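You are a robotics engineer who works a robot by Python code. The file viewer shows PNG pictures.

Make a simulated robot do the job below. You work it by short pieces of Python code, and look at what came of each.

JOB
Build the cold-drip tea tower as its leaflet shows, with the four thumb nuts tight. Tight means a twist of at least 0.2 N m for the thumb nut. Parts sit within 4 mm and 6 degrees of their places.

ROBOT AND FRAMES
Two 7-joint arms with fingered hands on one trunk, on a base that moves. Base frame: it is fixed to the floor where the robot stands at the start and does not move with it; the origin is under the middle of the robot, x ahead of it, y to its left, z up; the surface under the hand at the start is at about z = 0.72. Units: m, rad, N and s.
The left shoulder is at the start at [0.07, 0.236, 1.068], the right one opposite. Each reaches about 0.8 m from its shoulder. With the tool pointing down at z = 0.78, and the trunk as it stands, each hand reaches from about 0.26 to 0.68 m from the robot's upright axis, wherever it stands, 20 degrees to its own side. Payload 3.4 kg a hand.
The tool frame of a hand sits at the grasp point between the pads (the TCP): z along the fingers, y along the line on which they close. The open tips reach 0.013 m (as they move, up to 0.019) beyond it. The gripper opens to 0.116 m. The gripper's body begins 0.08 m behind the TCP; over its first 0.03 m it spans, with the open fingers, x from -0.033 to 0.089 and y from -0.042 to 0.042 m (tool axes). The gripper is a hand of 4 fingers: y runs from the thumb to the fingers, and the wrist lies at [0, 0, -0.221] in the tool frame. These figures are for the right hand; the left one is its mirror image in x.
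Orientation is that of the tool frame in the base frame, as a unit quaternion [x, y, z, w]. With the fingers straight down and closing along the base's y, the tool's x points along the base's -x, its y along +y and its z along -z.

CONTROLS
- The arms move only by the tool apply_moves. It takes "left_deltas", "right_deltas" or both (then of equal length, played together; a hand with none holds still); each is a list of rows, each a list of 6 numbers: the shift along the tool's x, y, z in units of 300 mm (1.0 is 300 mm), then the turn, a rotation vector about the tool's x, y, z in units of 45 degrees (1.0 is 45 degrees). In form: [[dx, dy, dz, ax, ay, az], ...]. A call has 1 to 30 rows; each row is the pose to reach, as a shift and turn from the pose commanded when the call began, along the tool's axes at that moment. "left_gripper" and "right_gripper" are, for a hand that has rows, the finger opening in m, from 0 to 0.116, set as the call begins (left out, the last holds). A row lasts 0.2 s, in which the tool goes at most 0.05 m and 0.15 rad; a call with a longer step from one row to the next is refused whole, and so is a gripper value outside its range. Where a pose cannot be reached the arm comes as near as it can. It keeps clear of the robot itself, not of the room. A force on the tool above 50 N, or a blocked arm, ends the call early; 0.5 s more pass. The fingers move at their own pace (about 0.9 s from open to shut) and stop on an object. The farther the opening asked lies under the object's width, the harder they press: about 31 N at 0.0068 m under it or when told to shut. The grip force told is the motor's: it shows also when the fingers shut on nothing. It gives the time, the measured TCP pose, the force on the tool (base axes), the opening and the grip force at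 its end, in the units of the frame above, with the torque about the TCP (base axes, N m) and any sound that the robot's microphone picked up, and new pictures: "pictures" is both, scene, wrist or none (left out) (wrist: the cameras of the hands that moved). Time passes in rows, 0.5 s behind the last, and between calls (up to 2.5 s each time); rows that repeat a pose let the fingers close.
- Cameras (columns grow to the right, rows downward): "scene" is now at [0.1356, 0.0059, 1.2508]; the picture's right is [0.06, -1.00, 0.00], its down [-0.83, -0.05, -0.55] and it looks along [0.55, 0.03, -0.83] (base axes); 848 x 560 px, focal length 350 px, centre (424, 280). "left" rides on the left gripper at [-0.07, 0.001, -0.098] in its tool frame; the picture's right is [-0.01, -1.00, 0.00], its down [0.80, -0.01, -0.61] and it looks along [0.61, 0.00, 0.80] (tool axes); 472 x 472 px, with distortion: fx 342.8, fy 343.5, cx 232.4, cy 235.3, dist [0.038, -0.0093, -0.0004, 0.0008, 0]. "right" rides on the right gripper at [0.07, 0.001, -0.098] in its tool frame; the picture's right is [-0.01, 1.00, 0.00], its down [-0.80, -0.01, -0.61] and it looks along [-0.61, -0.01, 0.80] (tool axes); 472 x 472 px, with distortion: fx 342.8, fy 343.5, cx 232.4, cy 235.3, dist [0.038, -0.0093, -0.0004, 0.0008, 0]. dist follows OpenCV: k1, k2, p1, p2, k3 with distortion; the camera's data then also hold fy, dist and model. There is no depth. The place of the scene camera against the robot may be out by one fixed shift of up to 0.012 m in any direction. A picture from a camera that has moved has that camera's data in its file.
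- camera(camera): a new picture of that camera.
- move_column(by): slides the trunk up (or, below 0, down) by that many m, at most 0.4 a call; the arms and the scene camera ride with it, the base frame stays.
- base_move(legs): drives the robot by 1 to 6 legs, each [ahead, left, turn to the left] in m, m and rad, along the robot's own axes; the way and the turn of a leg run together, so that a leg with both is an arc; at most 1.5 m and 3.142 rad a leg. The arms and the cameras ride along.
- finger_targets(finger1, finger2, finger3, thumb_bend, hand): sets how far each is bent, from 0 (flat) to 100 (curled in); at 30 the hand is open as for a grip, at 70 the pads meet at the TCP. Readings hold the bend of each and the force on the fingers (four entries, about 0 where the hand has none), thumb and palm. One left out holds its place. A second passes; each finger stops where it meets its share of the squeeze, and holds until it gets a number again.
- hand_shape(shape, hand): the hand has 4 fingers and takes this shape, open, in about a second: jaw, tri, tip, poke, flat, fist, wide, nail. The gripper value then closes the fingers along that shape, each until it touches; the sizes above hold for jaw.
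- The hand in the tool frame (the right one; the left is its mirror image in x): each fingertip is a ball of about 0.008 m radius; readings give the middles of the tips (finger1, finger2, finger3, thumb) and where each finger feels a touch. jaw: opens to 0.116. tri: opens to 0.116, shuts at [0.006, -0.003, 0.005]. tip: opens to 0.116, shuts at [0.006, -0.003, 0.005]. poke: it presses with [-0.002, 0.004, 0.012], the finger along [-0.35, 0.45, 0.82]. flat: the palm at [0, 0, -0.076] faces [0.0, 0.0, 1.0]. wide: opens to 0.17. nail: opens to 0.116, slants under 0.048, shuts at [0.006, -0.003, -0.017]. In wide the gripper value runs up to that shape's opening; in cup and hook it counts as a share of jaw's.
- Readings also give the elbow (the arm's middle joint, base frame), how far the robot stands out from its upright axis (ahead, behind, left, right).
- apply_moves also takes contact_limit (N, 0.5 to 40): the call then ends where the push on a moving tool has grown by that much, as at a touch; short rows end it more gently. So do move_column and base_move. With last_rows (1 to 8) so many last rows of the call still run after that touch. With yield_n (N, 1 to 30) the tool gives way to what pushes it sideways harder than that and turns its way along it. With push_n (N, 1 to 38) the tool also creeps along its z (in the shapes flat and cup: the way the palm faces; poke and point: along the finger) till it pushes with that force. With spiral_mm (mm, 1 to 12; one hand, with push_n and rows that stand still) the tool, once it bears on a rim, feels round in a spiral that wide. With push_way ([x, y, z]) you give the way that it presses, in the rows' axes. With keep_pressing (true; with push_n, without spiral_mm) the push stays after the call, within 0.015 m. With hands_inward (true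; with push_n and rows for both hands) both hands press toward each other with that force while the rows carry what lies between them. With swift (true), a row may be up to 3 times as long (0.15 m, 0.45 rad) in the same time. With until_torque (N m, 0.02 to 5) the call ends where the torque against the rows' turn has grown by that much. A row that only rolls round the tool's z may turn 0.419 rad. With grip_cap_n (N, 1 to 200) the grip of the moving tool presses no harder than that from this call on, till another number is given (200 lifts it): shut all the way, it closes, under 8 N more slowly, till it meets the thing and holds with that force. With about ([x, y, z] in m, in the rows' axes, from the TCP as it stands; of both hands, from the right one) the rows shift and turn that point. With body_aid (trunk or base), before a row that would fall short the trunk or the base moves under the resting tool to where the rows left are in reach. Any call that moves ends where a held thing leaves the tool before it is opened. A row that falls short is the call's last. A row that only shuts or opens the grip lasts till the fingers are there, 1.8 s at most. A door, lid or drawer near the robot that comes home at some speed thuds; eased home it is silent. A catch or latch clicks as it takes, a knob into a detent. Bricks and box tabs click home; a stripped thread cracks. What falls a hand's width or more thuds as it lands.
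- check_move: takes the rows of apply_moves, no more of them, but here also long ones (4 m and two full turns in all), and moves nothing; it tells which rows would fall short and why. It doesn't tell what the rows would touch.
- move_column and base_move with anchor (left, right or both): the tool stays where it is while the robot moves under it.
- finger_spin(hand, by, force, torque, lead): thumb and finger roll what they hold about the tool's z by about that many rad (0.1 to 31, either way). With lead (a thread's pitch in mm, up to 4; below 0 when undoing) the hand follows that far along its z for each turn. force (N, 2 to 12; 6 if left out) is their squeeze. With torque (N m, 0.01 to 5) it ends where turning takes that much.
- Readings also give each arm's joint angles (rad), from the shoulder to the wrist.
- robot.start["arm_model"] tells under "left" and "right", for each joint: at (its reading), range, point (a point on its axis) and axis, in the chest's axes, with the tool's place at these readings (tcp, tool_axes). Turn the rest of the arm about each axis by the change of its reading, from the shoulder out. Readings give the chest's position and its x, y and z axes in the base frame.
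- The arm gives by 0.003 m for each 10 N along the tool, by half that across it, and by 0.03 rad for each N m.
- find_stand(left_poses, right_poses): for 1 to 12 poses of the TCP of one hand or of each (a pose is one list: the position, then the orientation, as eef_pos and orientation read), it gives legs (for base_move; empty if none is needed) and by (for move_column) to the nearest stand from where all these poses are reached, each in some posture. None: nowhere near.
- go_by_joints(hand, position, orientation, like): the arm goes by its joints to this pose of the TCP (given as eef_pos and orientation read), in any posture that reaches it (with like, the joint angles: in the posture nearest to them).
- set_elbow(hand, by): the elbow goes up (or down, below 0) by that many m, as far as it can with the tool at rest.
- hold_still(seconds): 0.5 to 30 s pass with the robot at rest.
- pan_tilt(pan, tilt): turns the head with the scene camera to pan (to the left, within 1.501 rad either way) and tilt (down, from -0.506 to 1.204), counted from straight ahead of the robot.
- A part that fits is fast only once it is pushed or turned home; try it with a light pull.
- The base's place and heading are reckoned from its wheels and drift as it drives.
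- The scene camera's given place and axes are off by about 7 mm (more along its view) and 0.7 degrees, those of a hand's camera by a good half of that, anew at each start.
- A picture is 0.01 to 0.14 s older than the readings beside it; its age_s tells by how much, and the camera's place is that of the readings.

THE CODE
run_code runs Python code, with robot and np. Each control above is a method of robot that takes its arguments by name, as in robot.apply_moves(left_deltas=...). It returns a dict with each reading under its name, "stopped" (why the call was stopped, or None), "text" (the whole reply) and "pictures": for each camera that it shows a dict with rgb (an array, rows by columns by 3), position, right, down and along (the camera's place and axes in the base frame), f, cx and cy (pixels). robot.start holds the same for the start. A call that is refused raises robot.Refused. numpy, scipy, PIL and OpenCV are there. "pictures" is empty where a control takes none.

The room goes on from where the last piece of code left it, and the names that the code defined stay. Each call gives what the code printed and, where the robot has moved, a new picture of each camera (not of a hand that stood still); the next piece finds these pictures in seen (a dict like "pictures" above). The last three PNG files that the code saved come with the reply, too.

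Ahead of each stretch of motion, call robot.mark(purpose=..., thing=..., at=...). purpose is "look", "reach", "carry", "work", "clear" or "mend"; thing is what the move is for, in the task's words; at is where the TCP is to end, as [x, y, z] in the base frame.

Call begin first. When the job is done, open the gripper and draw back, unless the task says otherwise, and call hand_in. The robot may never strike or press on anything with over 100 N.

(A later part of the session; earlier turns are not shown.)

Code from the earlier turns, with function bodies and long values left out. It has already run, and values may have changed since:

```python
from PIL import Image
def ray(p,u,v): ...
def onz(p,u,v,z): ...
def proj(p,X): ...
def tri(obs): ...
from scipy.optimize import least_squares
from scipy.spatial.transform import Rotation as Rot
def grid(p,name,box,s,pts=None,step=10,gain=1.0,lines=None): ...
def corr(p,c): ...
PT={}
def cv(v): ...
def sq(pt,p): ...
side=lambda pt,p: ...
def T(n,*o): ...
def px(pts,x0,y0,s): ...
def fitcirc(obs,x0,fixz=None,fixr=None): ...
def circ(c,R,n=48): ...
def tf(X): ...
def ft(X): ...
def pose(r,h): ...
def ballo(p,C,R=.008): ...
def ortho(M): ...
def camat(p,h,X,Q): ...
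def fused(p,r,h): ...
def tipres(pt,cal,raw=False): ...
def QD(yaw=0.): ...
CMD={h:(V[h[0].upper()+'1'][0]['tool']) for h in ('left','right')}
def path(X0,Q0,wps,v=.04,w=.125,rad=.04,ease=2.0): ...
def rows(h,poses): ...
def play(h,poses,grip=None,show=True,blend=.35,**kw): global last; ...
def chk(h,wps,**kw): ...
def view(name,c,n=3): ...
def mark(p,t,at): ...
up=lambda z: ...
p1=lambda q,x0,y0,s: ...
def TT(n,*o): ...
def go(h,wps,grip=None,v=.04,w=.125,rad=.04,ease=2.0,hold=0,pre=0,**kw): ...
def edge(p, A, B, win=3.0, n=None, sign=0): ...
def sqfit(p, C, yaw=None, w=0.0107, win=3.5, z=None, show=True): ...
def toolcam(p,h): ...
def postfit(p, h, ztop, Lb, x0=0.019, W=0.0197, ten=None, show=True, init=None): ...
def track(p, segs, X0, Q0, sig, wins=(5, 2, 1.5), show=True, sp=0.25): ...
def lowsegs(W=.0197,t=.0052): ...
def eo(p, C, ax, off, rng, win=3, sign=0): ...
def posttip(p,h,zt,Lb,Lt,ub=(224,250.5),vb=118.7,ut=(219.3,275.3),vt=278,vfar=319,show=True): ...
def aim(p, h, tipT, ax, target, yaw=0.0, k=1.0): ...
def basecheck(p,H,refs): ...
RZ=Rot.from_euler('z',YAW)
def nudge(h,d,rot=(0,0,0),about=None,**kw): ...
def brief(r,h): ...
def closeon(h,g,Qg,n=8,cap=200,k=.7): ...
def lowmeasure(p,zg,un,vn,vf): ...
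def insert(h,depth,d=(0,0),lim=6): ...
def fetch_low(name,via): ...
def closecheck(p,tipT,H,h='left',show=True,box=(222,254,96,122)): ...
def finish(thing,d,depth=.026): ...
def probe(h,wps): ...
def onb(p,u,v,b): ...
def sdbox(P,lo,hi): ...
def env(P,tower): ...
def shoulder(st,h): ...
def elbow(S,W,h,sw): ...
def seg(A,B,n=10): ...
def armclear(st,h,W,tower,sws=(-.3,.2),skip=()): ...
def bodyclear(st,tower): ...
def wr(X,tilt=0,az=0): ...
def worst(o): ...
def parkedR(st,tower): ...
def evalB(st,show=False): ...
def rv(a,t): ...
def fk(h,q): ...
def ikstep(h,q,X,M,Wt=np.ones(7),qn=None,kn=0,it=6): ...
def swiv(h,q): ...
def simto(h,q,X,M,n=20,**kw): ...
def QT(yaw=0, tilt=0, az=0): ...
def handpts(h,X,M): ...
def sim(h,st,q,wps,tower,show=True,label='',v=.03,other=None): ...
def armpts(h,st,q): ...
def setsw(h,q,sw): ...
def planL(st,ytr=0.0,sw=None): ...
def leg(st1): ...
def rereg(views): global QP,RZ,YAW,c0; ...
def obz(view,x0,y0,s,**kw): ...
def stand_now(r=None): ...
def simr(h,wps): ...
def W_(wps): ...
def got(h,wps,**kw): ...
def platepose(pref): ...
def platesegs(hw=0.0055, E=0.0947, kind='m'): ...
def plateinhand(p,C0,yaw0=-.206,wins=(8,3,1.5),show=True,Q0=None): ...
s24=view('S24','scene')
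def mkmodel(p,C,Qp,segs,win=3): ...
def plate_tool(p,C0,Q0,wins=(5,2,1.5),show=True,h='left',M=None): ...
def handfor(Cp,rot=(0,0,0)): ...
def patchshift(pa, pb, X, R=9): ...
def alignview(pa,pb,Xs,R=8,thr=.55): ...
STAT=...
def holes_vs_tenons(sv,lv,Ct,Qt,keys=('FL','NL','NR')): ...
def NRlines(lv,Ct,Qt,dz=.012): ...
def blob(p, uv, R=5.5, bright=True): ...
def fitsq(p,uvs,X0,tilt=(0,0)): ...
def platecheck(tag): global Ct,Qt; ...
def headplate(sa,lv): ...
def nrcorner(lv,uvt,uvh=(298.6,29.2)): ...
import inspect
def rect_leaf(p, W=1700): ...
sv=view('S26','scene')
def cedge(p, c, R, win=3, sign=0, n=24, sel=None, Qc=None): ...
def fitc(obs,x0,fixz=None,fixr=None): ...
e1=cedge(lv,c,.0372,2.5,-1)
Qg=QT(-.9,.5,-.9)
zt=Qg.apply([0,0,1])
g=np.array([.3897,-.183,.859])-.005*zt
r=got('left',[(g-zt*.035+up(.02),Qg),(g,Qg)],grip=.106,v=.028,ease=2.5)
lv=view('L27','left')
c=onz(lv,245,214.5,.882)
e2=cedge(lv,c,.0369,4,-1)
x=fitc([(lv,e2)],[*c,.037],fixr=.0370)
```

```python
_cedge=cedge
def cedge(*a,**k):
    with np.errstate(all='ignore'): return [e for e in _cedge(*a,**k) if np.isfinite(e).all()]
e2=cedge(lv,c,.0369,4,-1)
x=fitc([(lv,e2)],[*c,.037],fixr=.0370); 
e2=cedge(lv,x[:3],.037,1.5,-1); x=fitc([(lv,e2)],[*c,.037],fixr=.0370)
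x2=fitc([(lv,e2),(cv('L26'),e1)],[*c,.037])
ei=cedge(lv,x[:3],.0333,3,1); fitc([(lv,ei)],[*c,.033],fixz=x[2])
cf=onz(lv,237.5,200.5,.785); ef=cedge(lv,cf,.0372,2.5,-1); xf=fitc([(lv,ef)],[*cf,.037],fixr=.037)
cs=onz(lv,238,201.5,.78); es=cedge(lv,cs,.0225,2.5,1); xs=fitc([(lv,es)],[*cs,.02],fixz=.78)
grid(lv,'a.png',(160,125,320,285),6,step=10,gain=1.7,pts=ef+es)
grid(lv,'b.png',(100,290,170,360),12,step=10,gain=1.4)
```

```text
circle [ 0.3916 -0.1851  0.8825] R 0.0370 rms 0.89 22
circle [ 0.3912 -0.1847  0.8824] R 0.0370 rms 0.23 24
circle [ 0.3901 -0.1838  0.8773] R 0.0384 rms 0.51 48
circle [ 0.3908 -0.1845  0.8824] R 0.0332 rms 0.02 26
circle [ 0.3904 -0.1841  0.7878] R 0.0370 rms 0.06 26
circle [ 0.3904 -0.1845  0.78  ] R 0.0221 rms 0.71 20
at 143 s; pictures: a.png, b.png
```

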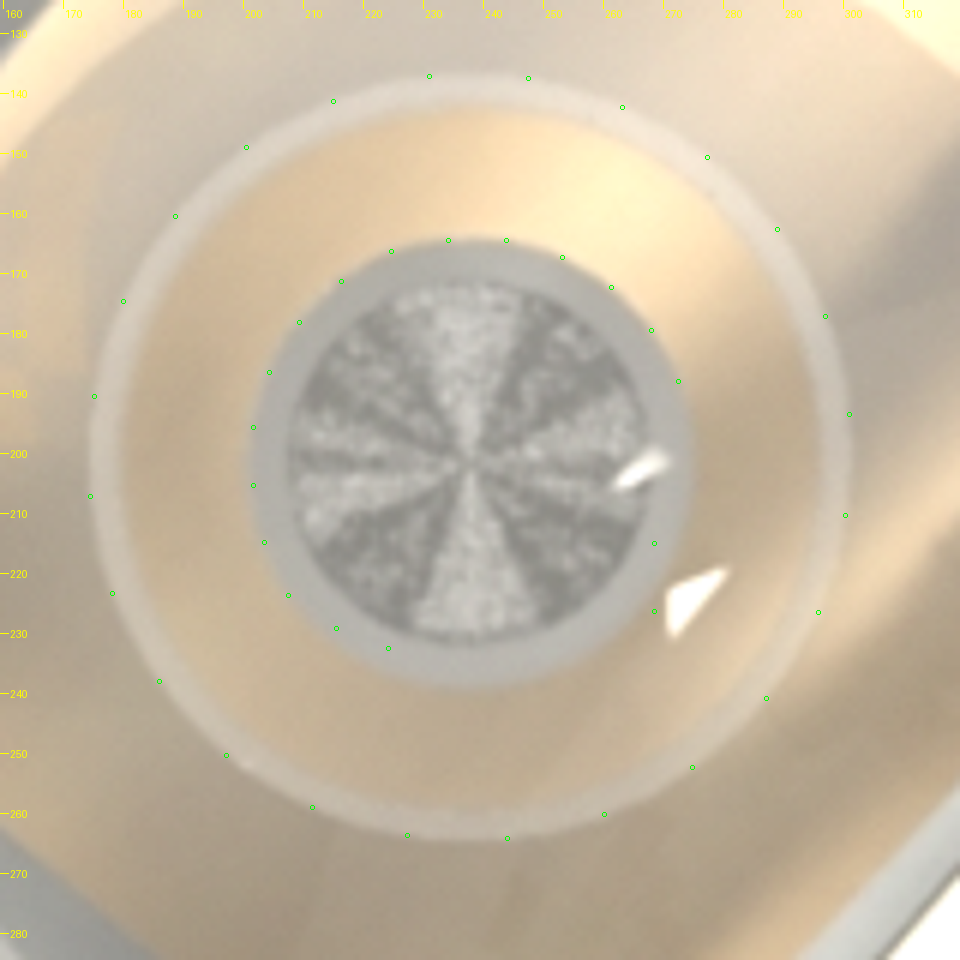

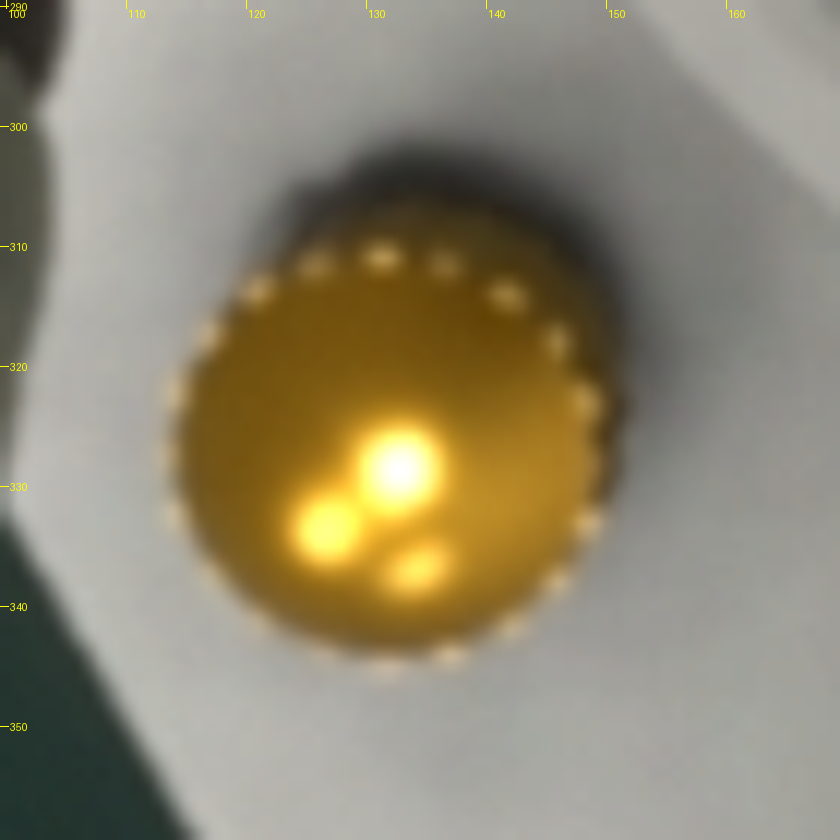

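```python
l27=lv; cylring=dict(rim=e2,floor=ef,inner=ei)
g=np.array([.3906,-.1843,.857])-.005*zt
r=closeon('left',ft(g),RZ*Qg,n=6,cap=15)
print(r['left_grip_force'],r['left_fingertips'])
lv=view('L28','left')
c=onz(lv,238,214.5,.882)
e3=cedge(lv,ft([.3906,-.1843,.8824]),.0332,5,1); x=fitc([(lv,e3)],[*c,.033],fixr=.0332)
ef=cedge(lv,ft([.3906,-.1843,.7878]),.037,3,-1); xf=fitc([(lv,ef)],[*c,.033],fixr=.037)
```

```text
left t 144.5 tab [ 0.3896 -0.1819  0.8632] lean [ 0.297 -0.373] yaw -0.901 F [-0.7, -0.9, -1.0] T [0.02, 0.01, -0.01] gap 0.0706 ff [0.1, 0.0, 0.2, 0.0, 0.5, 0.1]
   q [1.091, 0.239, -1.358, 0.613, 1.157, -0.747, 1.693] elbow(tab) [0.141 0.125 1.166] chest [0.1186, 0.1158, 1.2866]
   | left_touch: [-, -, -, [-0.0181, -0.0355, 0.0034]]
0.0 [[-0.0189, 0.0457, 0.0048], [0.0192, 0.0441, 0.0048], [0.0186, -0.041, 0.0051], [-0.019, -0.0424, 0.0051]]
circle [ 0.3919 -0.1841  0.8828] R 0.0332 rms 0.30 26
circle [ 0.3915 -0.1839  0.7883] R 0.0370 rms 0.04 26
at 145 s; pictures: scene, left
```

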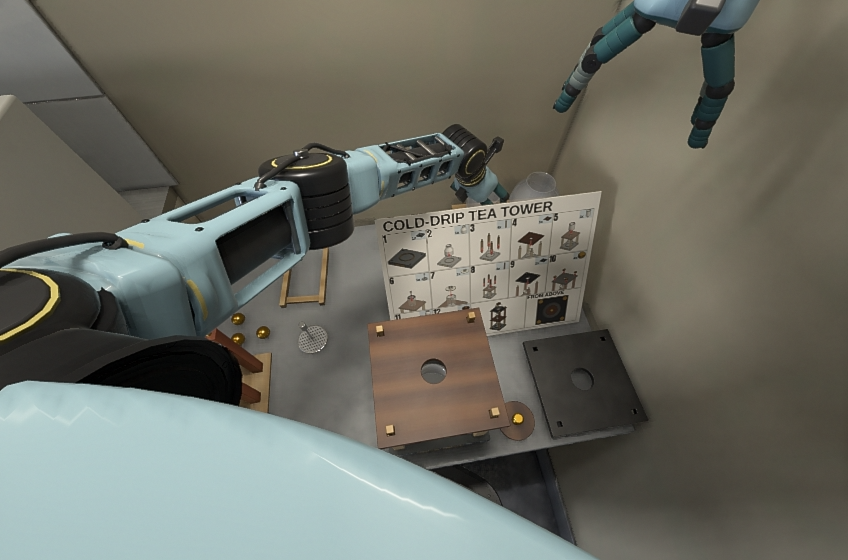

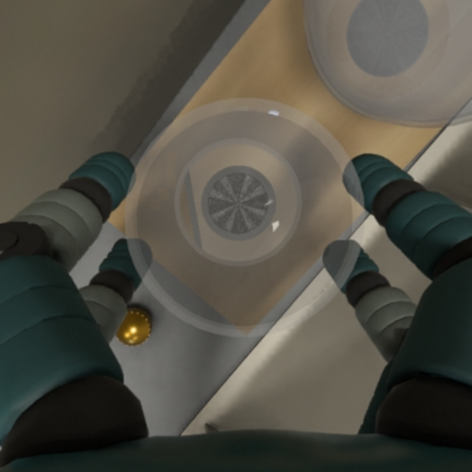

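```python
r=play('left',[CMD['left']]*4,blend=0)
print(r['left_grip_force'],r['left_fingertips'])
```

```text
left t 145.6 tab [ 0.3883 -0.182   0.8629] lean [ 0.294 -0.37 ] yaw -0.901 F [-0.8, 0.5, -0.3] T [0.08, 0.03, 0.0] gap 0.063 ff [13.8, 12.7, 13.8, 0.0, 13.0, 0.0]
   q [1.091, 0.239, -1.358, 0.611, 1.159, -0.749, 1.691] elbow(tab) [0.141 0.125 1.166] chest [0.1187, 0.116, 1.2866]
   | left_touch: [[-0.0168, 0.0348, 0.004], [0.0163, 0.0342, 0.0059], [0.0169, -0.0341, 0.0045], [-0.0191, -0.035, 0.0041]]
15.0 [[-0.0194, 0.0396, 0.0052], [0.0191, 0.0398, 0.0049], [0.0186, -0.039, 0.0047], [-0.0185, -0.0396, 0.0042]]
at 146 s; pictures: scene, left
```

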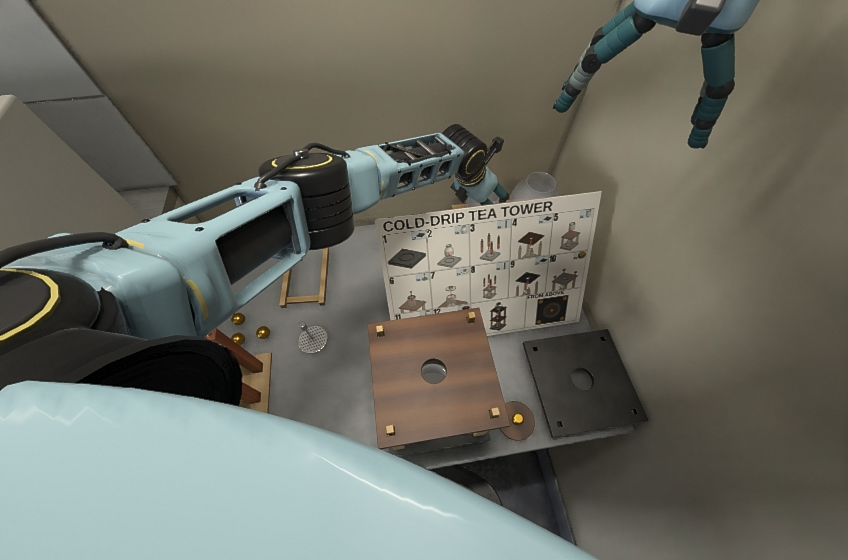

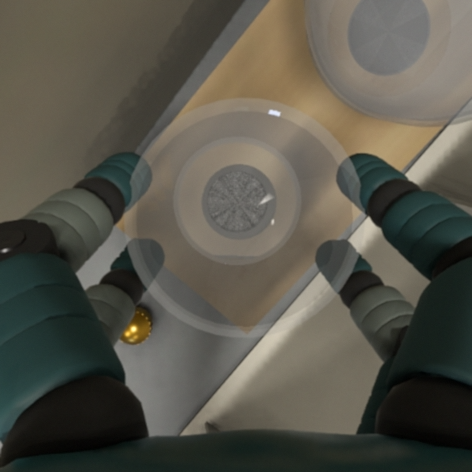

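```python
lv=view('L28','left')
e3=cedge(lv,ft([.3906,-.1843,.8824]),.0332,3,1); x=fitc([(lv,e3)],[*c,.033],fixr=.0332)
ef=cedge(lv,ft([.3906,-.1843,.7878]),.037,2,-1); xf=fitc([(lv,ef)],[*c,.033],fixr=.037)
X,Q=lv['tool']; cylT=dict(rim=Q.inv().apply(x[:3]-X),floor=Q.inv().apply(xf[:3]-X),up=Q.inv().apply([0,0,1]),Q=Q.inv()*RZ); print(cylT)
mark('carry','glass cylinder',ft([0,0,1.01]))
X,Q=CMD['left']
r=go('left',[(X+up(.02),Q)],v=.008,ease=0,show=False) if False else None
ps=[(X+up(z),Q) for z in(.003,.01,.022,.04,.062)]+path(X+up(.062),Q,[(X+up(.13),Q),(ft([.36,-.14,1.16]),RZ*QT(-1.05,.5,-1.05))],v=.036,ease=1.2)
print(robot.check_move(left_deltas=rows('left',ps))['text'][:80])
r=play('left',ps)
lv=view('L29','left'); sv=view('S29','scene')
grid(sv,'a.png',(420,0,600,180),6,step=10,gain=1.7)
```

```text
circle [ 0.3909 -0.1844  0.8826] R 0.0332 rms 0.04 26
circle [ 0.3911 -0.1847  0.7882] R 0.0370 rms 0.04 26
{'rim': array([-0.0127,  0.0003, -0.0151]), 'floor': array([0.0318, 0.0003, 0.0682]), 'up': array([-0.4743, -0.0012, -0.8804]), 'Q': Rotation.from_matrix(array([[-0.5477,  0.6893, -0.4743],
                            [ 0.7834,  0.6215, -0.0012],
                            [ 0.2939, -0.3722, -0.8804]]))}
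every row is in reach
left fingertips at the last pose, as now bent (base frame)
left t 149.6 tab [ 0.3613 -0.138   1.1582] lean [ 0.244 -0.417] yaw -1.043 F [0.1, -0.1, -2.9] T [0.0, 0.02, -0.01] gap 0.0624 ff [14.2, 12.2, 13.2, 0.0, 12.9, 0.0]
   q [1.475, 0.695, -1.223, 1.408, 1.321, -1.349, 1.815] elbow(tab) [0.194 0.232 1.277] chest [0.1206, 0.1174, 1.2896]
   | left_touch: [[-0.0172, 0.0353, 0.0037], [0.016, 0.0348, 0.0057], [0.0178, -0.0328, 0.0063], [-0.0189, -0.0345, 0.0028]]
at 150 s; pictures: scene, left, a.png
```

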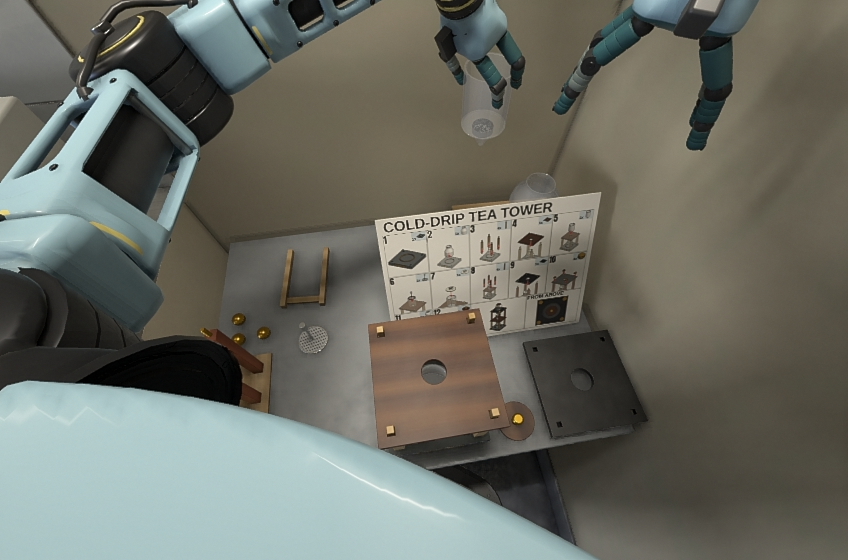

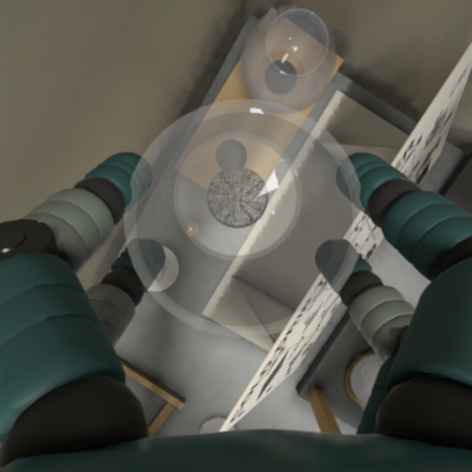

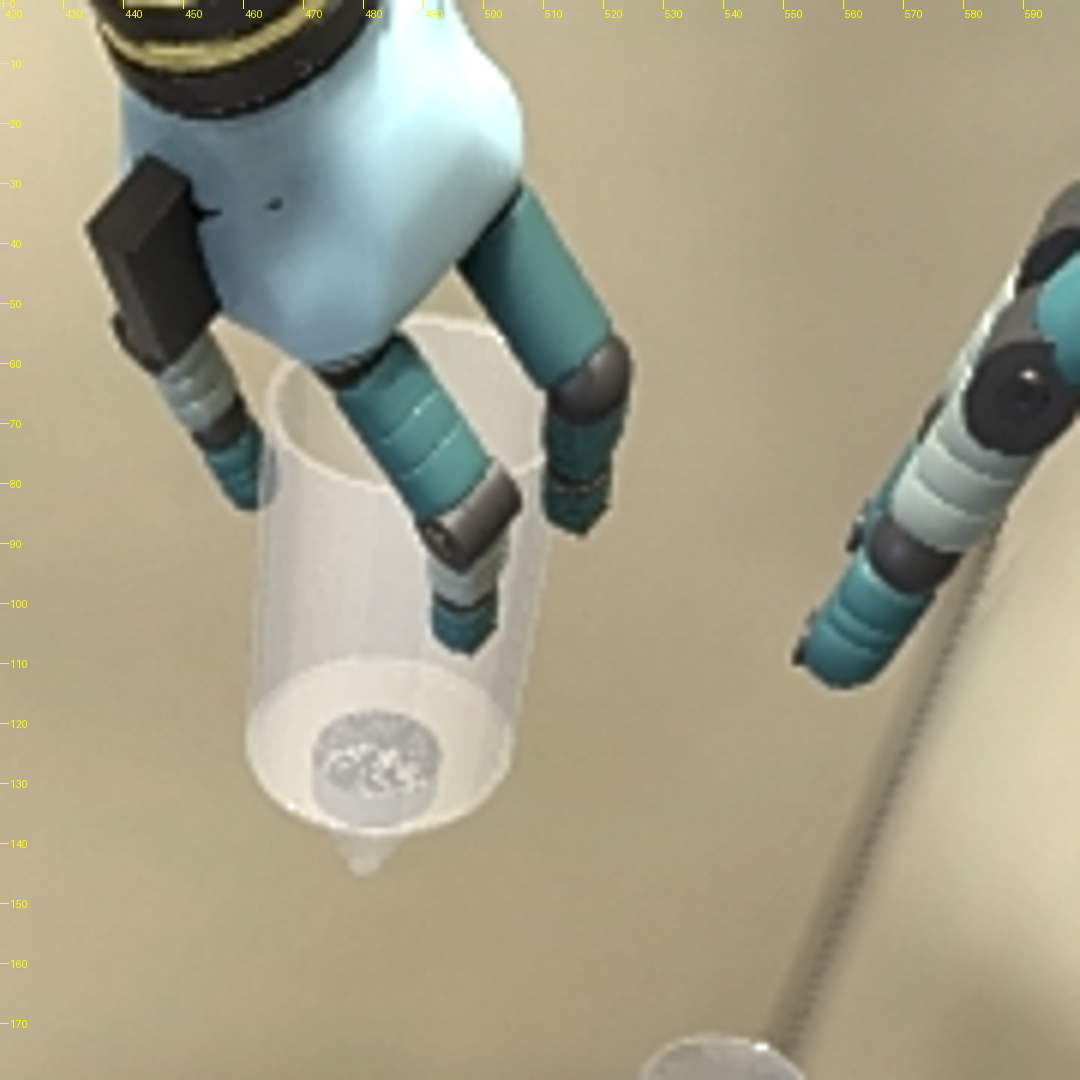

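```python
def cylpose(lv,show=True):
    X,Q=lv['tool']; Qc=Q*cylT['Q']; out=[]
    for key,R,sg in(('rim',.0332,1),('floor',.037,-1)):
        c=X+Q.apply(cylT[key])
        for w in(4,1.5):
            pts=np.array(cedge(lv,c,R,w,sg,n=32,Qc=Qc)); n_=Qc.apply([0,0,1]); rays=[ray(lv,u,v) for u,v in pts]
            def res(x): return np.array([np.linalg.norm(o+d*((x-o)@n_)/(d@n_)-x)-R for o,d in rays])*1e3
            s=least_squares(res,c,x_scale=1e-3,loss='cauchy',f_scale=.2); c=s.x
        out.append(c)
        if show: print(key,'tool',Q.inv().apply(c-X).round(4),'tab',tf(c).round(4),'med %.2f'%np.median(np.abs(s.fun)))
    ax=out[0]-out[1]; ax/=np.linalg.norm(ax); print('axis',RZ.inv().apply(ax)); return out[0],out[1],ax
rimc,flc,axc=cylpose(lv)
for d in(0,.005,.017,.045,.05): print(d,proj(sv,flc-axc*d))
sa=alignview(s24,sv,STAT)
eh=cedge(sa,ft([-.001,-.0005,.9235]),.020,2,0); xh=fitc([(sa,eh)],[*ft([0,0,.92]),.02],fixz=.9235)
grid(sa,'a.png',(410,350,460,395),18,step=5,gain=1.5,pts=eh)
```

```text
rim tool [-0.0124  0.0003 -0.015 ] tab [ 0.363  -0.1409  1.1774] med 0.08
floor tool [0.0296 0.0001 0.0696] tab [ 0.3647 -0.1445  1.083 ] med 0.03
axis [-0.0187  0.0383  0.9991]
0 [[482.011 121.198]]
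0.005 [[481.6993 123.7552]]
0.017 [[480.9693 129.7433]]
0.045 [[479.3598 142.9465]]
0.05 [[479.0853 145.1979]]
align 8 [-0.0001  0.      0.0001 -0.0002 -0.     -0.    ] [ 0.09  0.05 -0.14  0.03  0.04 -0.12  0.09  0.11 -0.04 -0.13 -0.04  0.02  0.03 -0.08 -0.03  0.11]
circle [-0.0017 -0.0005  0.9235] R 0.0200 rms 0.53 26
at 150 s; pictures: a.png
```

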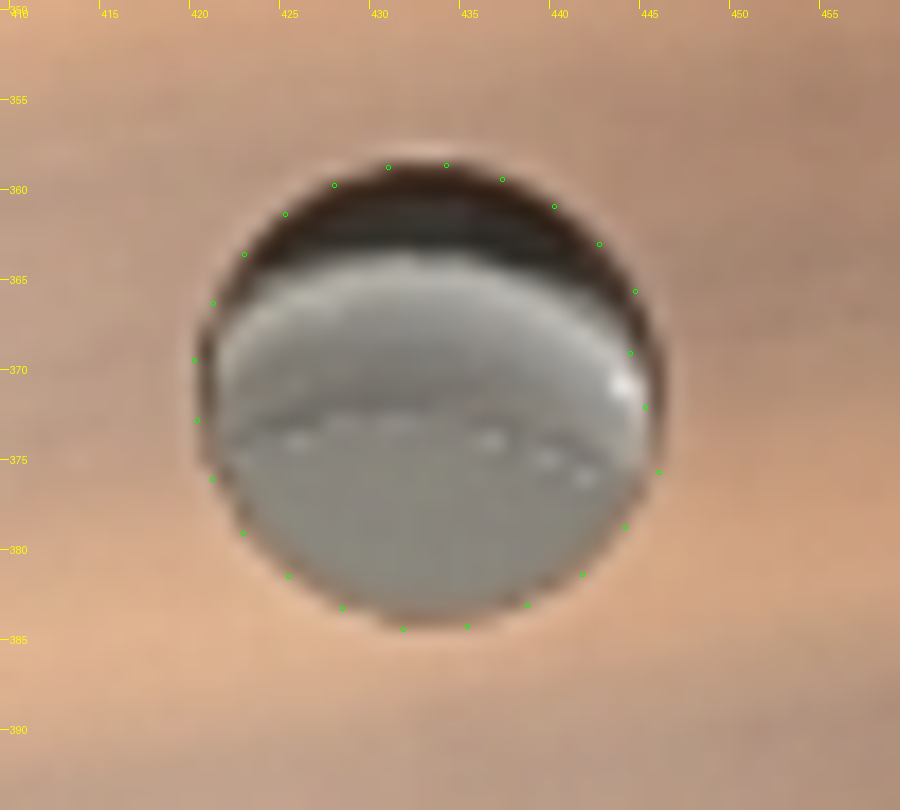

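```python
X,Q=lv['tool']
def setcyl(lv,rimc,flc,axc):
    X,Q=lv['tool']; cylT['rim']=Q.inv().apply(rimc-X); cylT['floor']=Q.inv().apply(flc-X); u=Q.inv().apply(axc)
    cylT['Q']=Rot.align_vectors([u],[cylT['Q'].apply([0,0,1])])[0]*cylT['Q']; cylT['up']=u
setcyl(lv,rimc,flc,axc)
def uprightQ(Qt_,upT):  # table-frame orientation near Qt_ that makes upT vertical
    return Rot.align_vectors([[0,0,1]],[Qt_.apply(upT)])[0]*Qt_
HC=np.array([-.0015,0.0,.9235])
for yw in(-2.2,-2.5,-2.8):
    Qp=uprightQ(QT(yw,.5,yw),cylT['up']); Xp=HC+up(.062)-Qp.apply(cylT['floor'])
    wps=[([.2,-.02,1.16],QT((yw-1.05)/2,.48,(yw-1.05)/2)),(Xp+up(.05),Qp),(Xp,Qp)]
    simr('left',wps+[(Xp+up(-.055),Qp)])
yw=-2.6
Qp=uprightQ(QT(yw,.5,yw),cylT['up']); Xp=HC+up(.062)-Qp.apply(cylT['floor'])
wps=[([.2,-.02,1.16],QT((yw-1.05)/2,.48,(yw-1.05)/2)),(Xp+up(.06),Qp),(Xp,Qp)]
print(Xp)
r=got('left',wps,v=.034,w=.11,ease=2.5)
lv=view('L30','left'); sv=view('S30','scene')
rimc,flc,axc=cylpose(lv); setcyl(lv,rimc,flc,axc)
grid(lv,'a.png',(160,125,320,285),6,step=10,gain=1.9,pts=proj(lv,circ(ft(HC),.020,24)))
grid(sv,'b.png',(380,290,490,400),9,step=10,gain=1.5)
```

```text
sim err 0.028 jl 0.04 sw 0.05 E [0.17 0.35 1.27] q [ 1.47  1.14 -1.87  2.47  1.41 -0.93  1.27] {}
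sim err 0.005 jl 0.02 sw -0.15 E [0.15 0.36 1.22] q [ 1.03  1.14 -1.4   2.46  1.46 -1.16  0.93] {}
sim err 0.000 jl 0.11 sw -0.19 E [0.16 0.33 1.21] q [ 1.02  1.03 -1.34  2.35  1.57 -1.31  0.61] {}
[0.0022 0.0025 1.0611]
left t 153.9 tab [0.0003 0.0011 1.0617] lean [-0.377 -0.231] yaw -2.603 F [0.0, 0.0, -2.4] T [-0.01, -0.02, 0.0] gap 0.0625 ff [14.0, 12.5, 14.6, 0.1, 12.4, 0.0]
   q [1.178, 1.11, -1.271, 2.477, 1.703, -1.307, 0.885] elbow(tab) [0.162 0.346 1.235] chest [0.1201, 0.1169, 1.2824]
   | left_touch: [[-0.0169, 0.035, 0.0033], [0.0153, 0.0344, 0.0056], [0.017, -0.0335, 0.0049], [-0.0176, -0.0351, 0.0035]]
rim tool [-0.0121  0.0004 -0.0152] tab [-0.0024 -0.001   1.0802] med 0.03
floor tool [0.029  0.0004 0.0696] tab [-0.0029 -0.0015  0.9861] med 0.03
axis [0.0052 0.0052 1.    ]
at 154 s; pictures: scene, left, a.png, b.png
```

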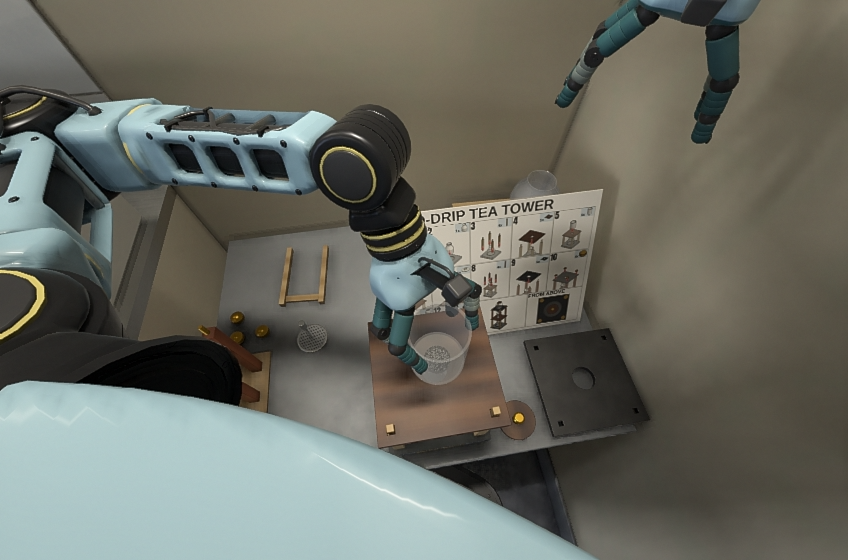

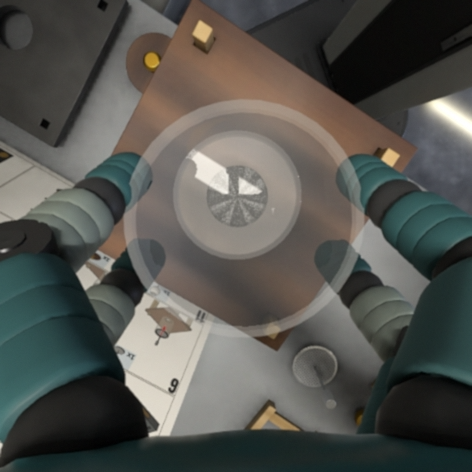

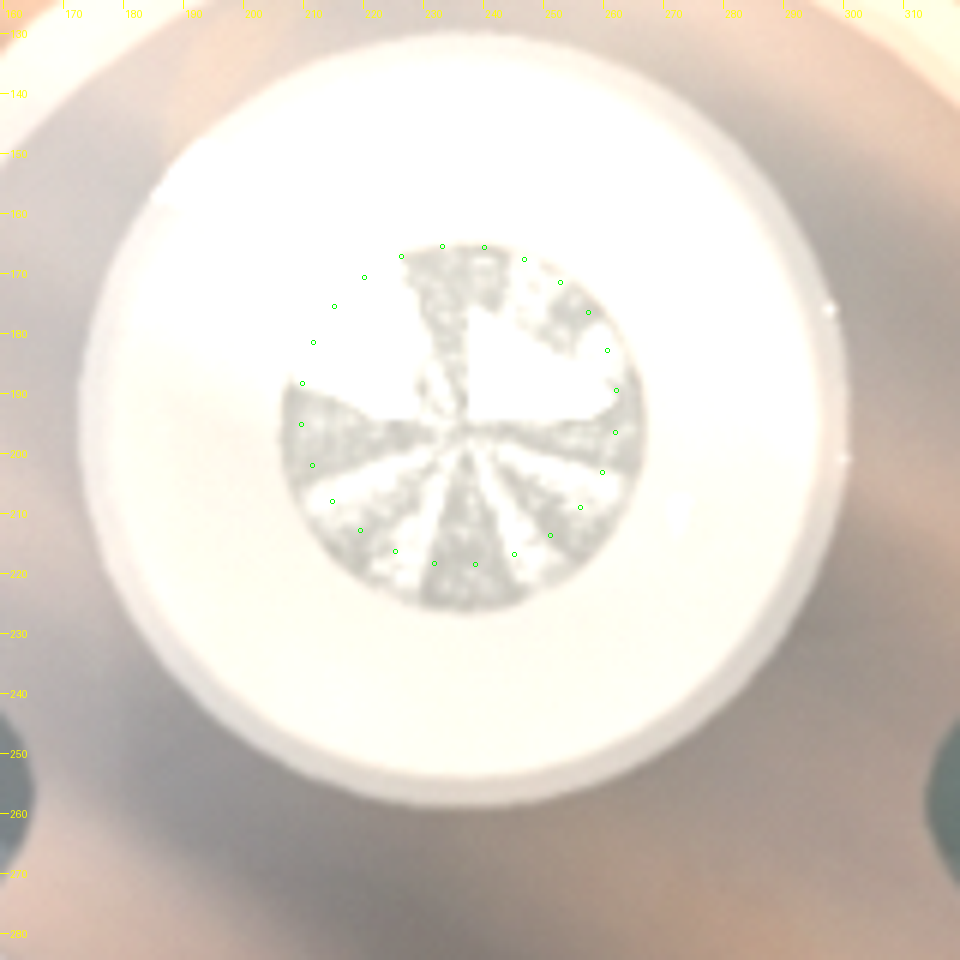

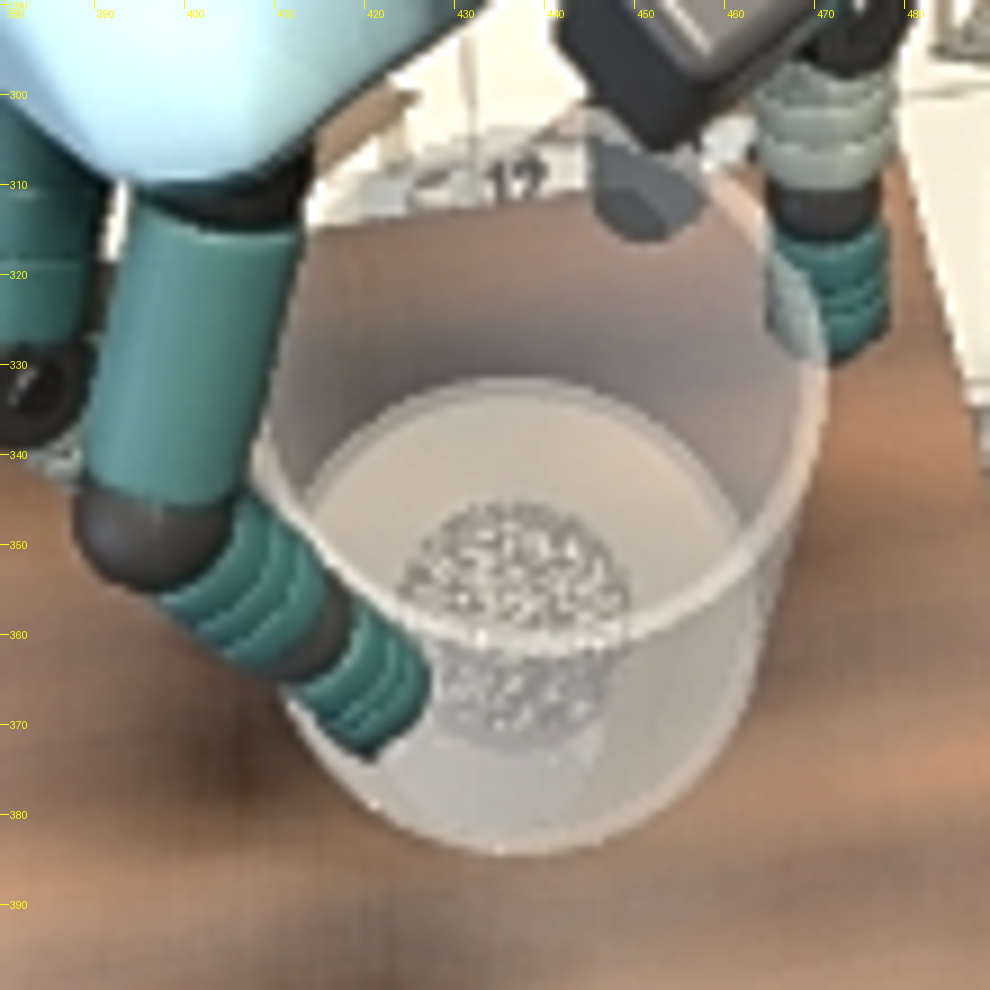

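```python
def plateedges(p,z,C0=None,minstr=12,show=True,name='a.png',half=.095,wins=(5,2)):
    # robust fit of a square plate's centre and yaw from short edge pieces
    x=np.array([0,0,0.]) if C0 is None else np.array(C0,float); H,W=p['rgb'].shape[:2]
    for w in wins:
        obs=[]
        for k in range(4):
            R_=Rot.from_euler('z',k*np.pi/2+x[2])
            for s in np.arange(-.085,.08,.012):
                A,B=[ft(R_.apply([half,s+d,0])+[x[0],x[1],z]) for d in(0,.011)]; a,b=proj(p,np.array([A,B]))
                if min(*a,*b)<6 or max(a[0],b[0])>W-7 or max(a[1],b[1])>H-7: continue
                with np.errstate(all='ignore'): e,m=edge(p,a,b,w)
                if np.isfinite(e).all() and m>minstr: obs.append((k,tf(onz(p,*e,z)),e,m))
        def res(x): return np.array([Rot.from_euler('z',-k*np.pi/2-x[2]).apply(P-[x[0],x[1],0])[0]-half-x[3] for k,P,_,_ in obs]+[x[3]*.3])*1e3
        s=least_squares(res,[*x[:3],0],x_scale=1e-3,loss='cauchy',f_scale=.15); x=s.x
    good=np.abs(s.fun[:-1])<.35
    print('plate',x.round(4),'good per side',[int(sum(g for g,o in zip(good,obs) if o[0]==k)) for k in range(4)],'of',len(obs))
    if show: grid(p,name,(0,0,W,H),2,step=20,gain=1.4,pts=[o[2] for g,o in zip(good,obs) if g])
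    return x
xp=plateedges(lv,.9235,[-.0015,0,0])
```

```text
plate [-0.0027  0.0017  0.0019  0.0001] good per side [11, 1, 14, 8] of 45
at 154 s; pictures: a.png
```

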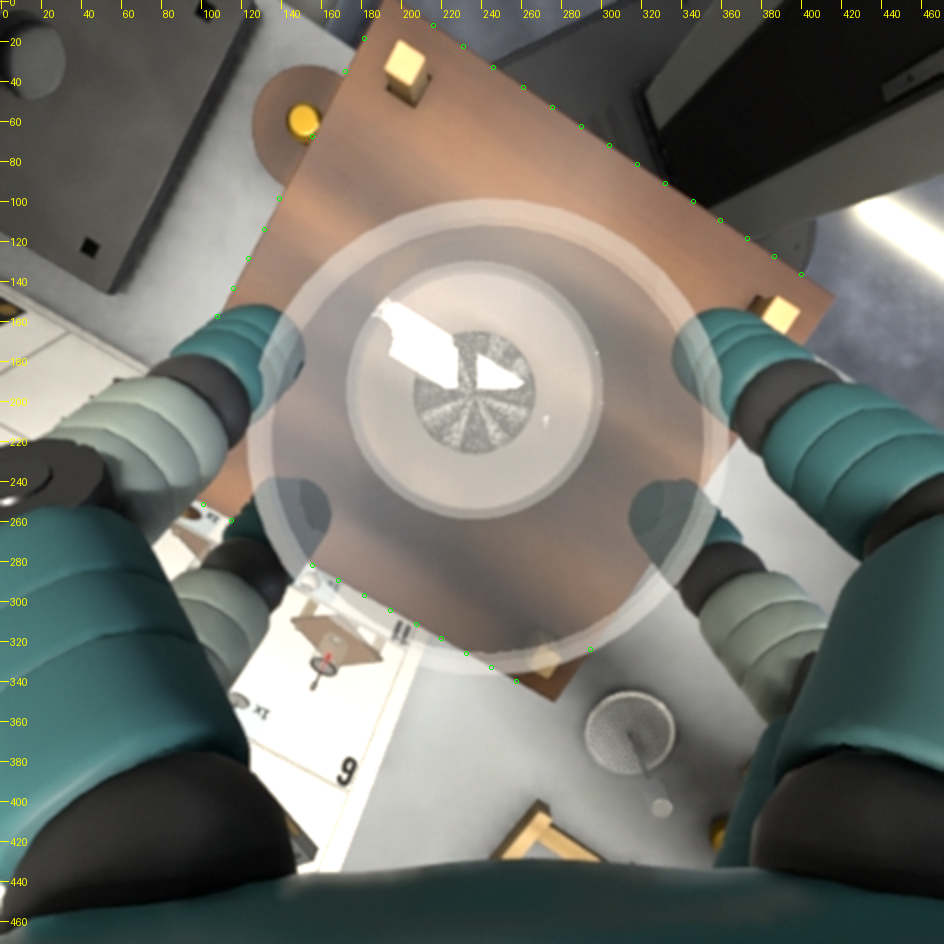

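```python
X,Q=CMD['left']; s=RZ.apply([.0003,.0033,0])
r=go('left',[(X+s+up(-.012),Q),(X+s+up(-.036),Q)],v=.008,ease=1,blend=0,contact_limit=3)
lv=view('L31','left'); rimc,flc,axc=cylpose(lv); setcyl(lv,rimc,flc,axc)
xp=plateedges(lv,.9235,xp[:3],show=False); print(xp[:2]-tf(flc)[:2])
```

```text
left t 156.1 tab [0.002  0.0068 1.026 ] lean [-0.377 -0.231] yaw -2.603 F [0.9, -0.4, -1.5] T [0.0, -0.01, 0.0] gap 0.0621 ff [14.3, 12.4, 14.8, 0.1, 12.2, 0.1]
   q [1.094, 1.127, -1.335, 2.468, 1.587, -1.248, 0.841] elbow(tab) [0.159 0.351 1.223] chest [0.1202, 0.117, 1.2824]
   | left_touch: [[-0.0175, 0.0352, 0.0045], [0.0155, 0.0351, 0.0058], [0.0166, -0.0336, 0.005], [-0.0178, -0.0351, 0.0022]]
rim tool [-0.012   0.0004 -0.0153] tab [-0.0021  0.0034  1.0449] med 0.01
floor tool [0.0289 0.0004 0.0693] tab [-0.0027  0.0027  0.9509] med 0.03
axis [0.0063 0.0069 1.    ]
plate [-0.0023  0.0018  0.0016  0.0005] good per side [10, 5, 10, 8] of 40
[ 0.0004 -0.0009]
at 156 s; pictures: scene, left
```

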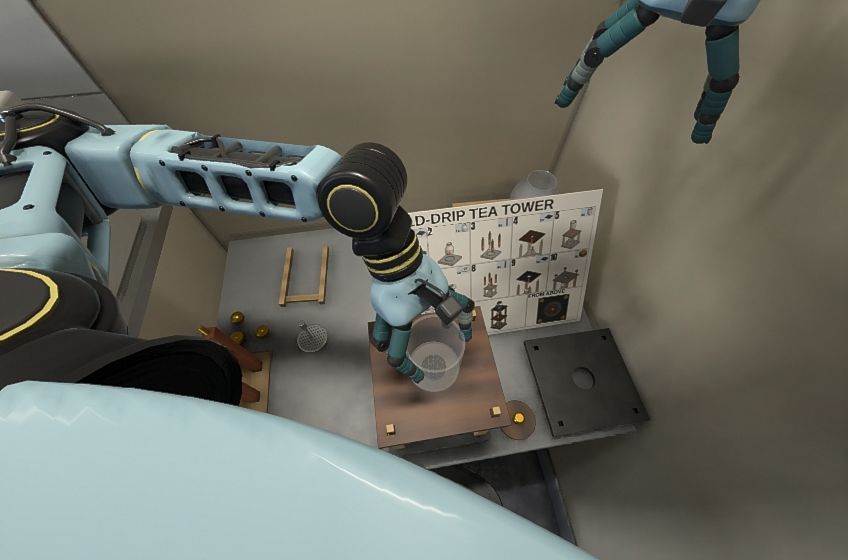

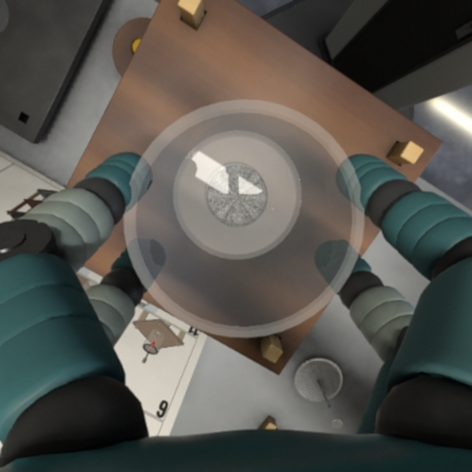

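```python
X,Q=CMD['left']; s=RZ.apply([.0003,-.0006,0])
ps=[(X+s+up(-z),Q) for z in(.003,.007,.011,.014,.016,.018,.019,.020,.021,.022,.023,.024)]
r=play('left',ps,blend=0,contact_limit=3.5)
lv=view('L31','left'); rimc,flc,axc=cylpose(lv)
xp=plateedges(lv,.9235,xp[:3],show=False); print(xp[:2]-tf(flc)[:2])
```

```text
left t 158.2 tab [0.0014 0.0064 1.0091] lean [-0.377 -0.231] yaw -2.603 F [-0.6, 0.4, 0.3] T [0.02, -0.02, 0.01] gap 0.0621 ff [14.5, 12.4, 14.7, 0.1, 12.2, 0.1]
   q [1.059, 1.121, -1.361, 2.447, 1.536, -1.223, 0.824] elbow(tab) [0.158 0.35  1.216] chest [0.1201, 0.1171, 1.2824]
   | left_touch: [[-0.0175, 0.0355, 0.0036], [0.0161, 0.0347, 0.0063], [0.0171, -0.0326, 0.0041], [-0.0182, -0.0351, 0.003]]
   | stopped in row 8 (left hand): the force on the tool changed by as much as was asked; the commanded pose now lies on the row's line, as far along as the tool got
rim tool [-0.0121  0.0004 -0.0155] tab [-0.0017  0.0034  1.0283] med 0.01
floor tool [0.029  0.0003 0.0691] tab [-0.002   0.003   0.9343] med 0.03
axis [0.0039 0.004  1.    ]
plate [-0.0025  0.0023  0.0038  0.0004] good per side [9, 7, 10, 7] of 35
[-0.0004 -0.0008]
at 158 s; pictures: scene, left
```

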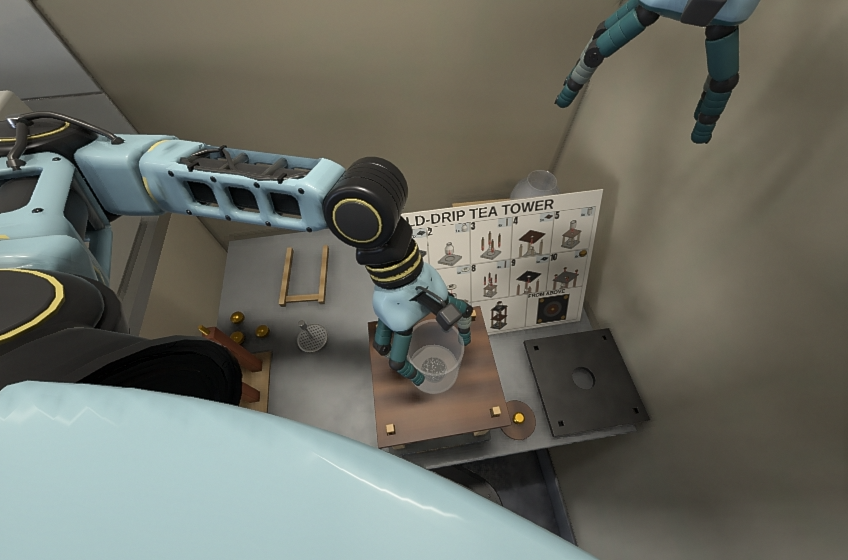

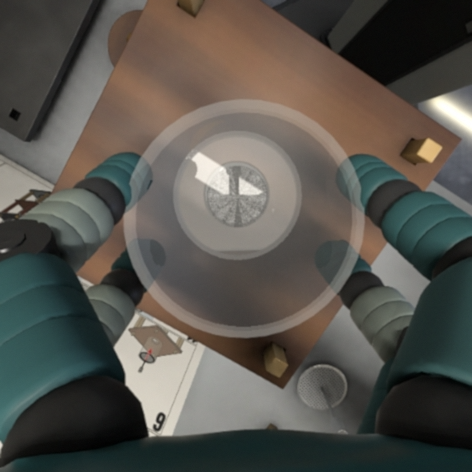

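```python
l26=cv('L26'); l27=cv('L27'); l29=cv('L29')
M=Image.new('RGB',(1500,1000))
for i,(p,u,v) in enumerate([(l26,152,171),(l26,239,245),(l26,405,58),(l27,98,211),(l27,246,334),(l29,342,59)]):
    grid(p,'t.png',(u-10,v-10,u+10,v+10),25,step=2,gain=1.6); M.paste(Image.open('t.png'),((i%3)*500,(i//3)*500))
M.save('a.png')
```

```text
at 158 s; pictures: t.png, a.png
```

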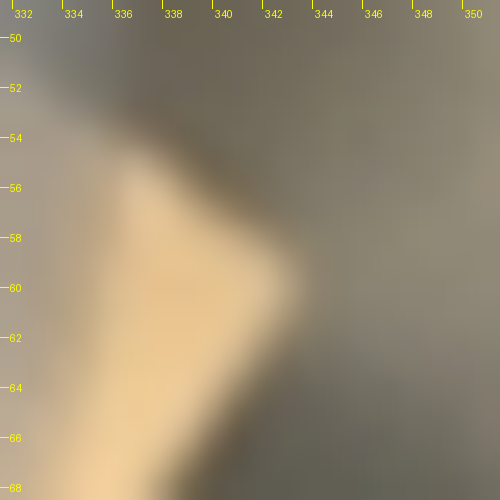

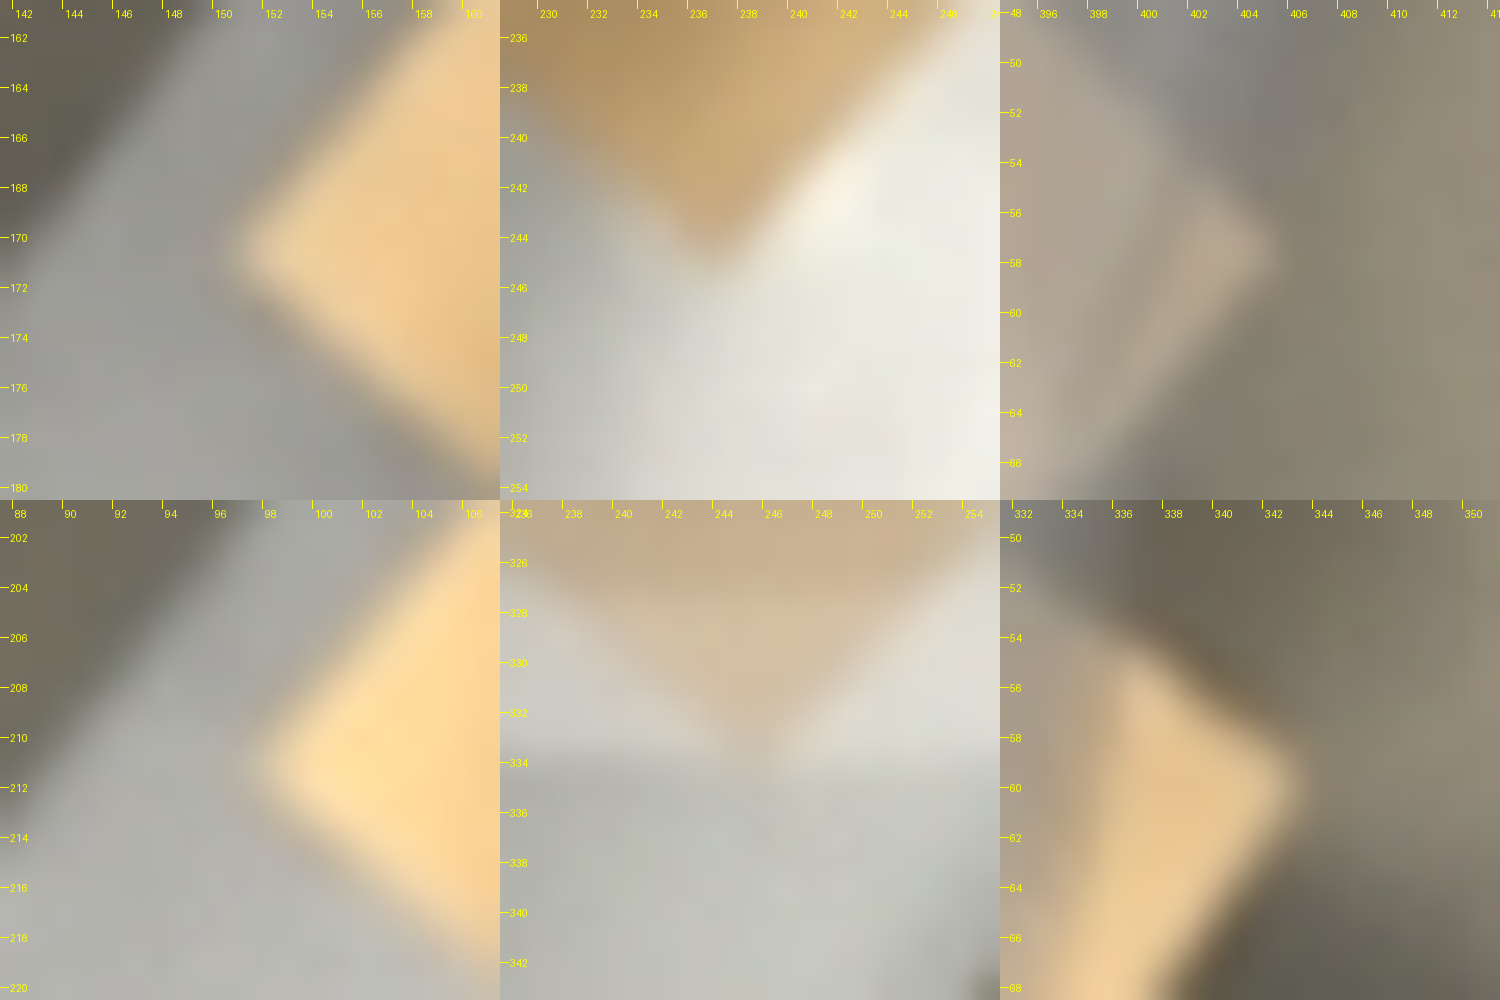

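```python
for obs in([(l26,150.5,170.7),(l27,97.5,211.2)],[(l26,237,246),(l27,245.6,334.5)],[(l26,406,57.6),(l29,344,59.3)]):
    X,e=tri(obs); print(tf(X),e)
for z in(.774,.777,.78):
    print(z,[np.linalg.norm(onz(p,*a,z)-onz(p,*b,z)).round(4) for p,a,b in((l26,(150.5,170.7),(237,246)),(l27,(97.5,211.2),(245.6,334.5)))])
```

```text
[ 0.4539 -0.1246  0.7738] [0.0002, 0.0002]
[ 0.3317 -0.1198  0.7761] [0.0003, 0.0003]
[ 0.3215 -0.3744  0.7727] [0.0008, 0.0008]
0.774 [np.float64(0.1222), np.float64(0.1234)]
0.777 [np.float64(0.1212), np.float64(0.1217)]
0.78 [np.float64(0.1202), np.float64(0.12)]
at 158 s; pictures: none, as the robot has not moved
```

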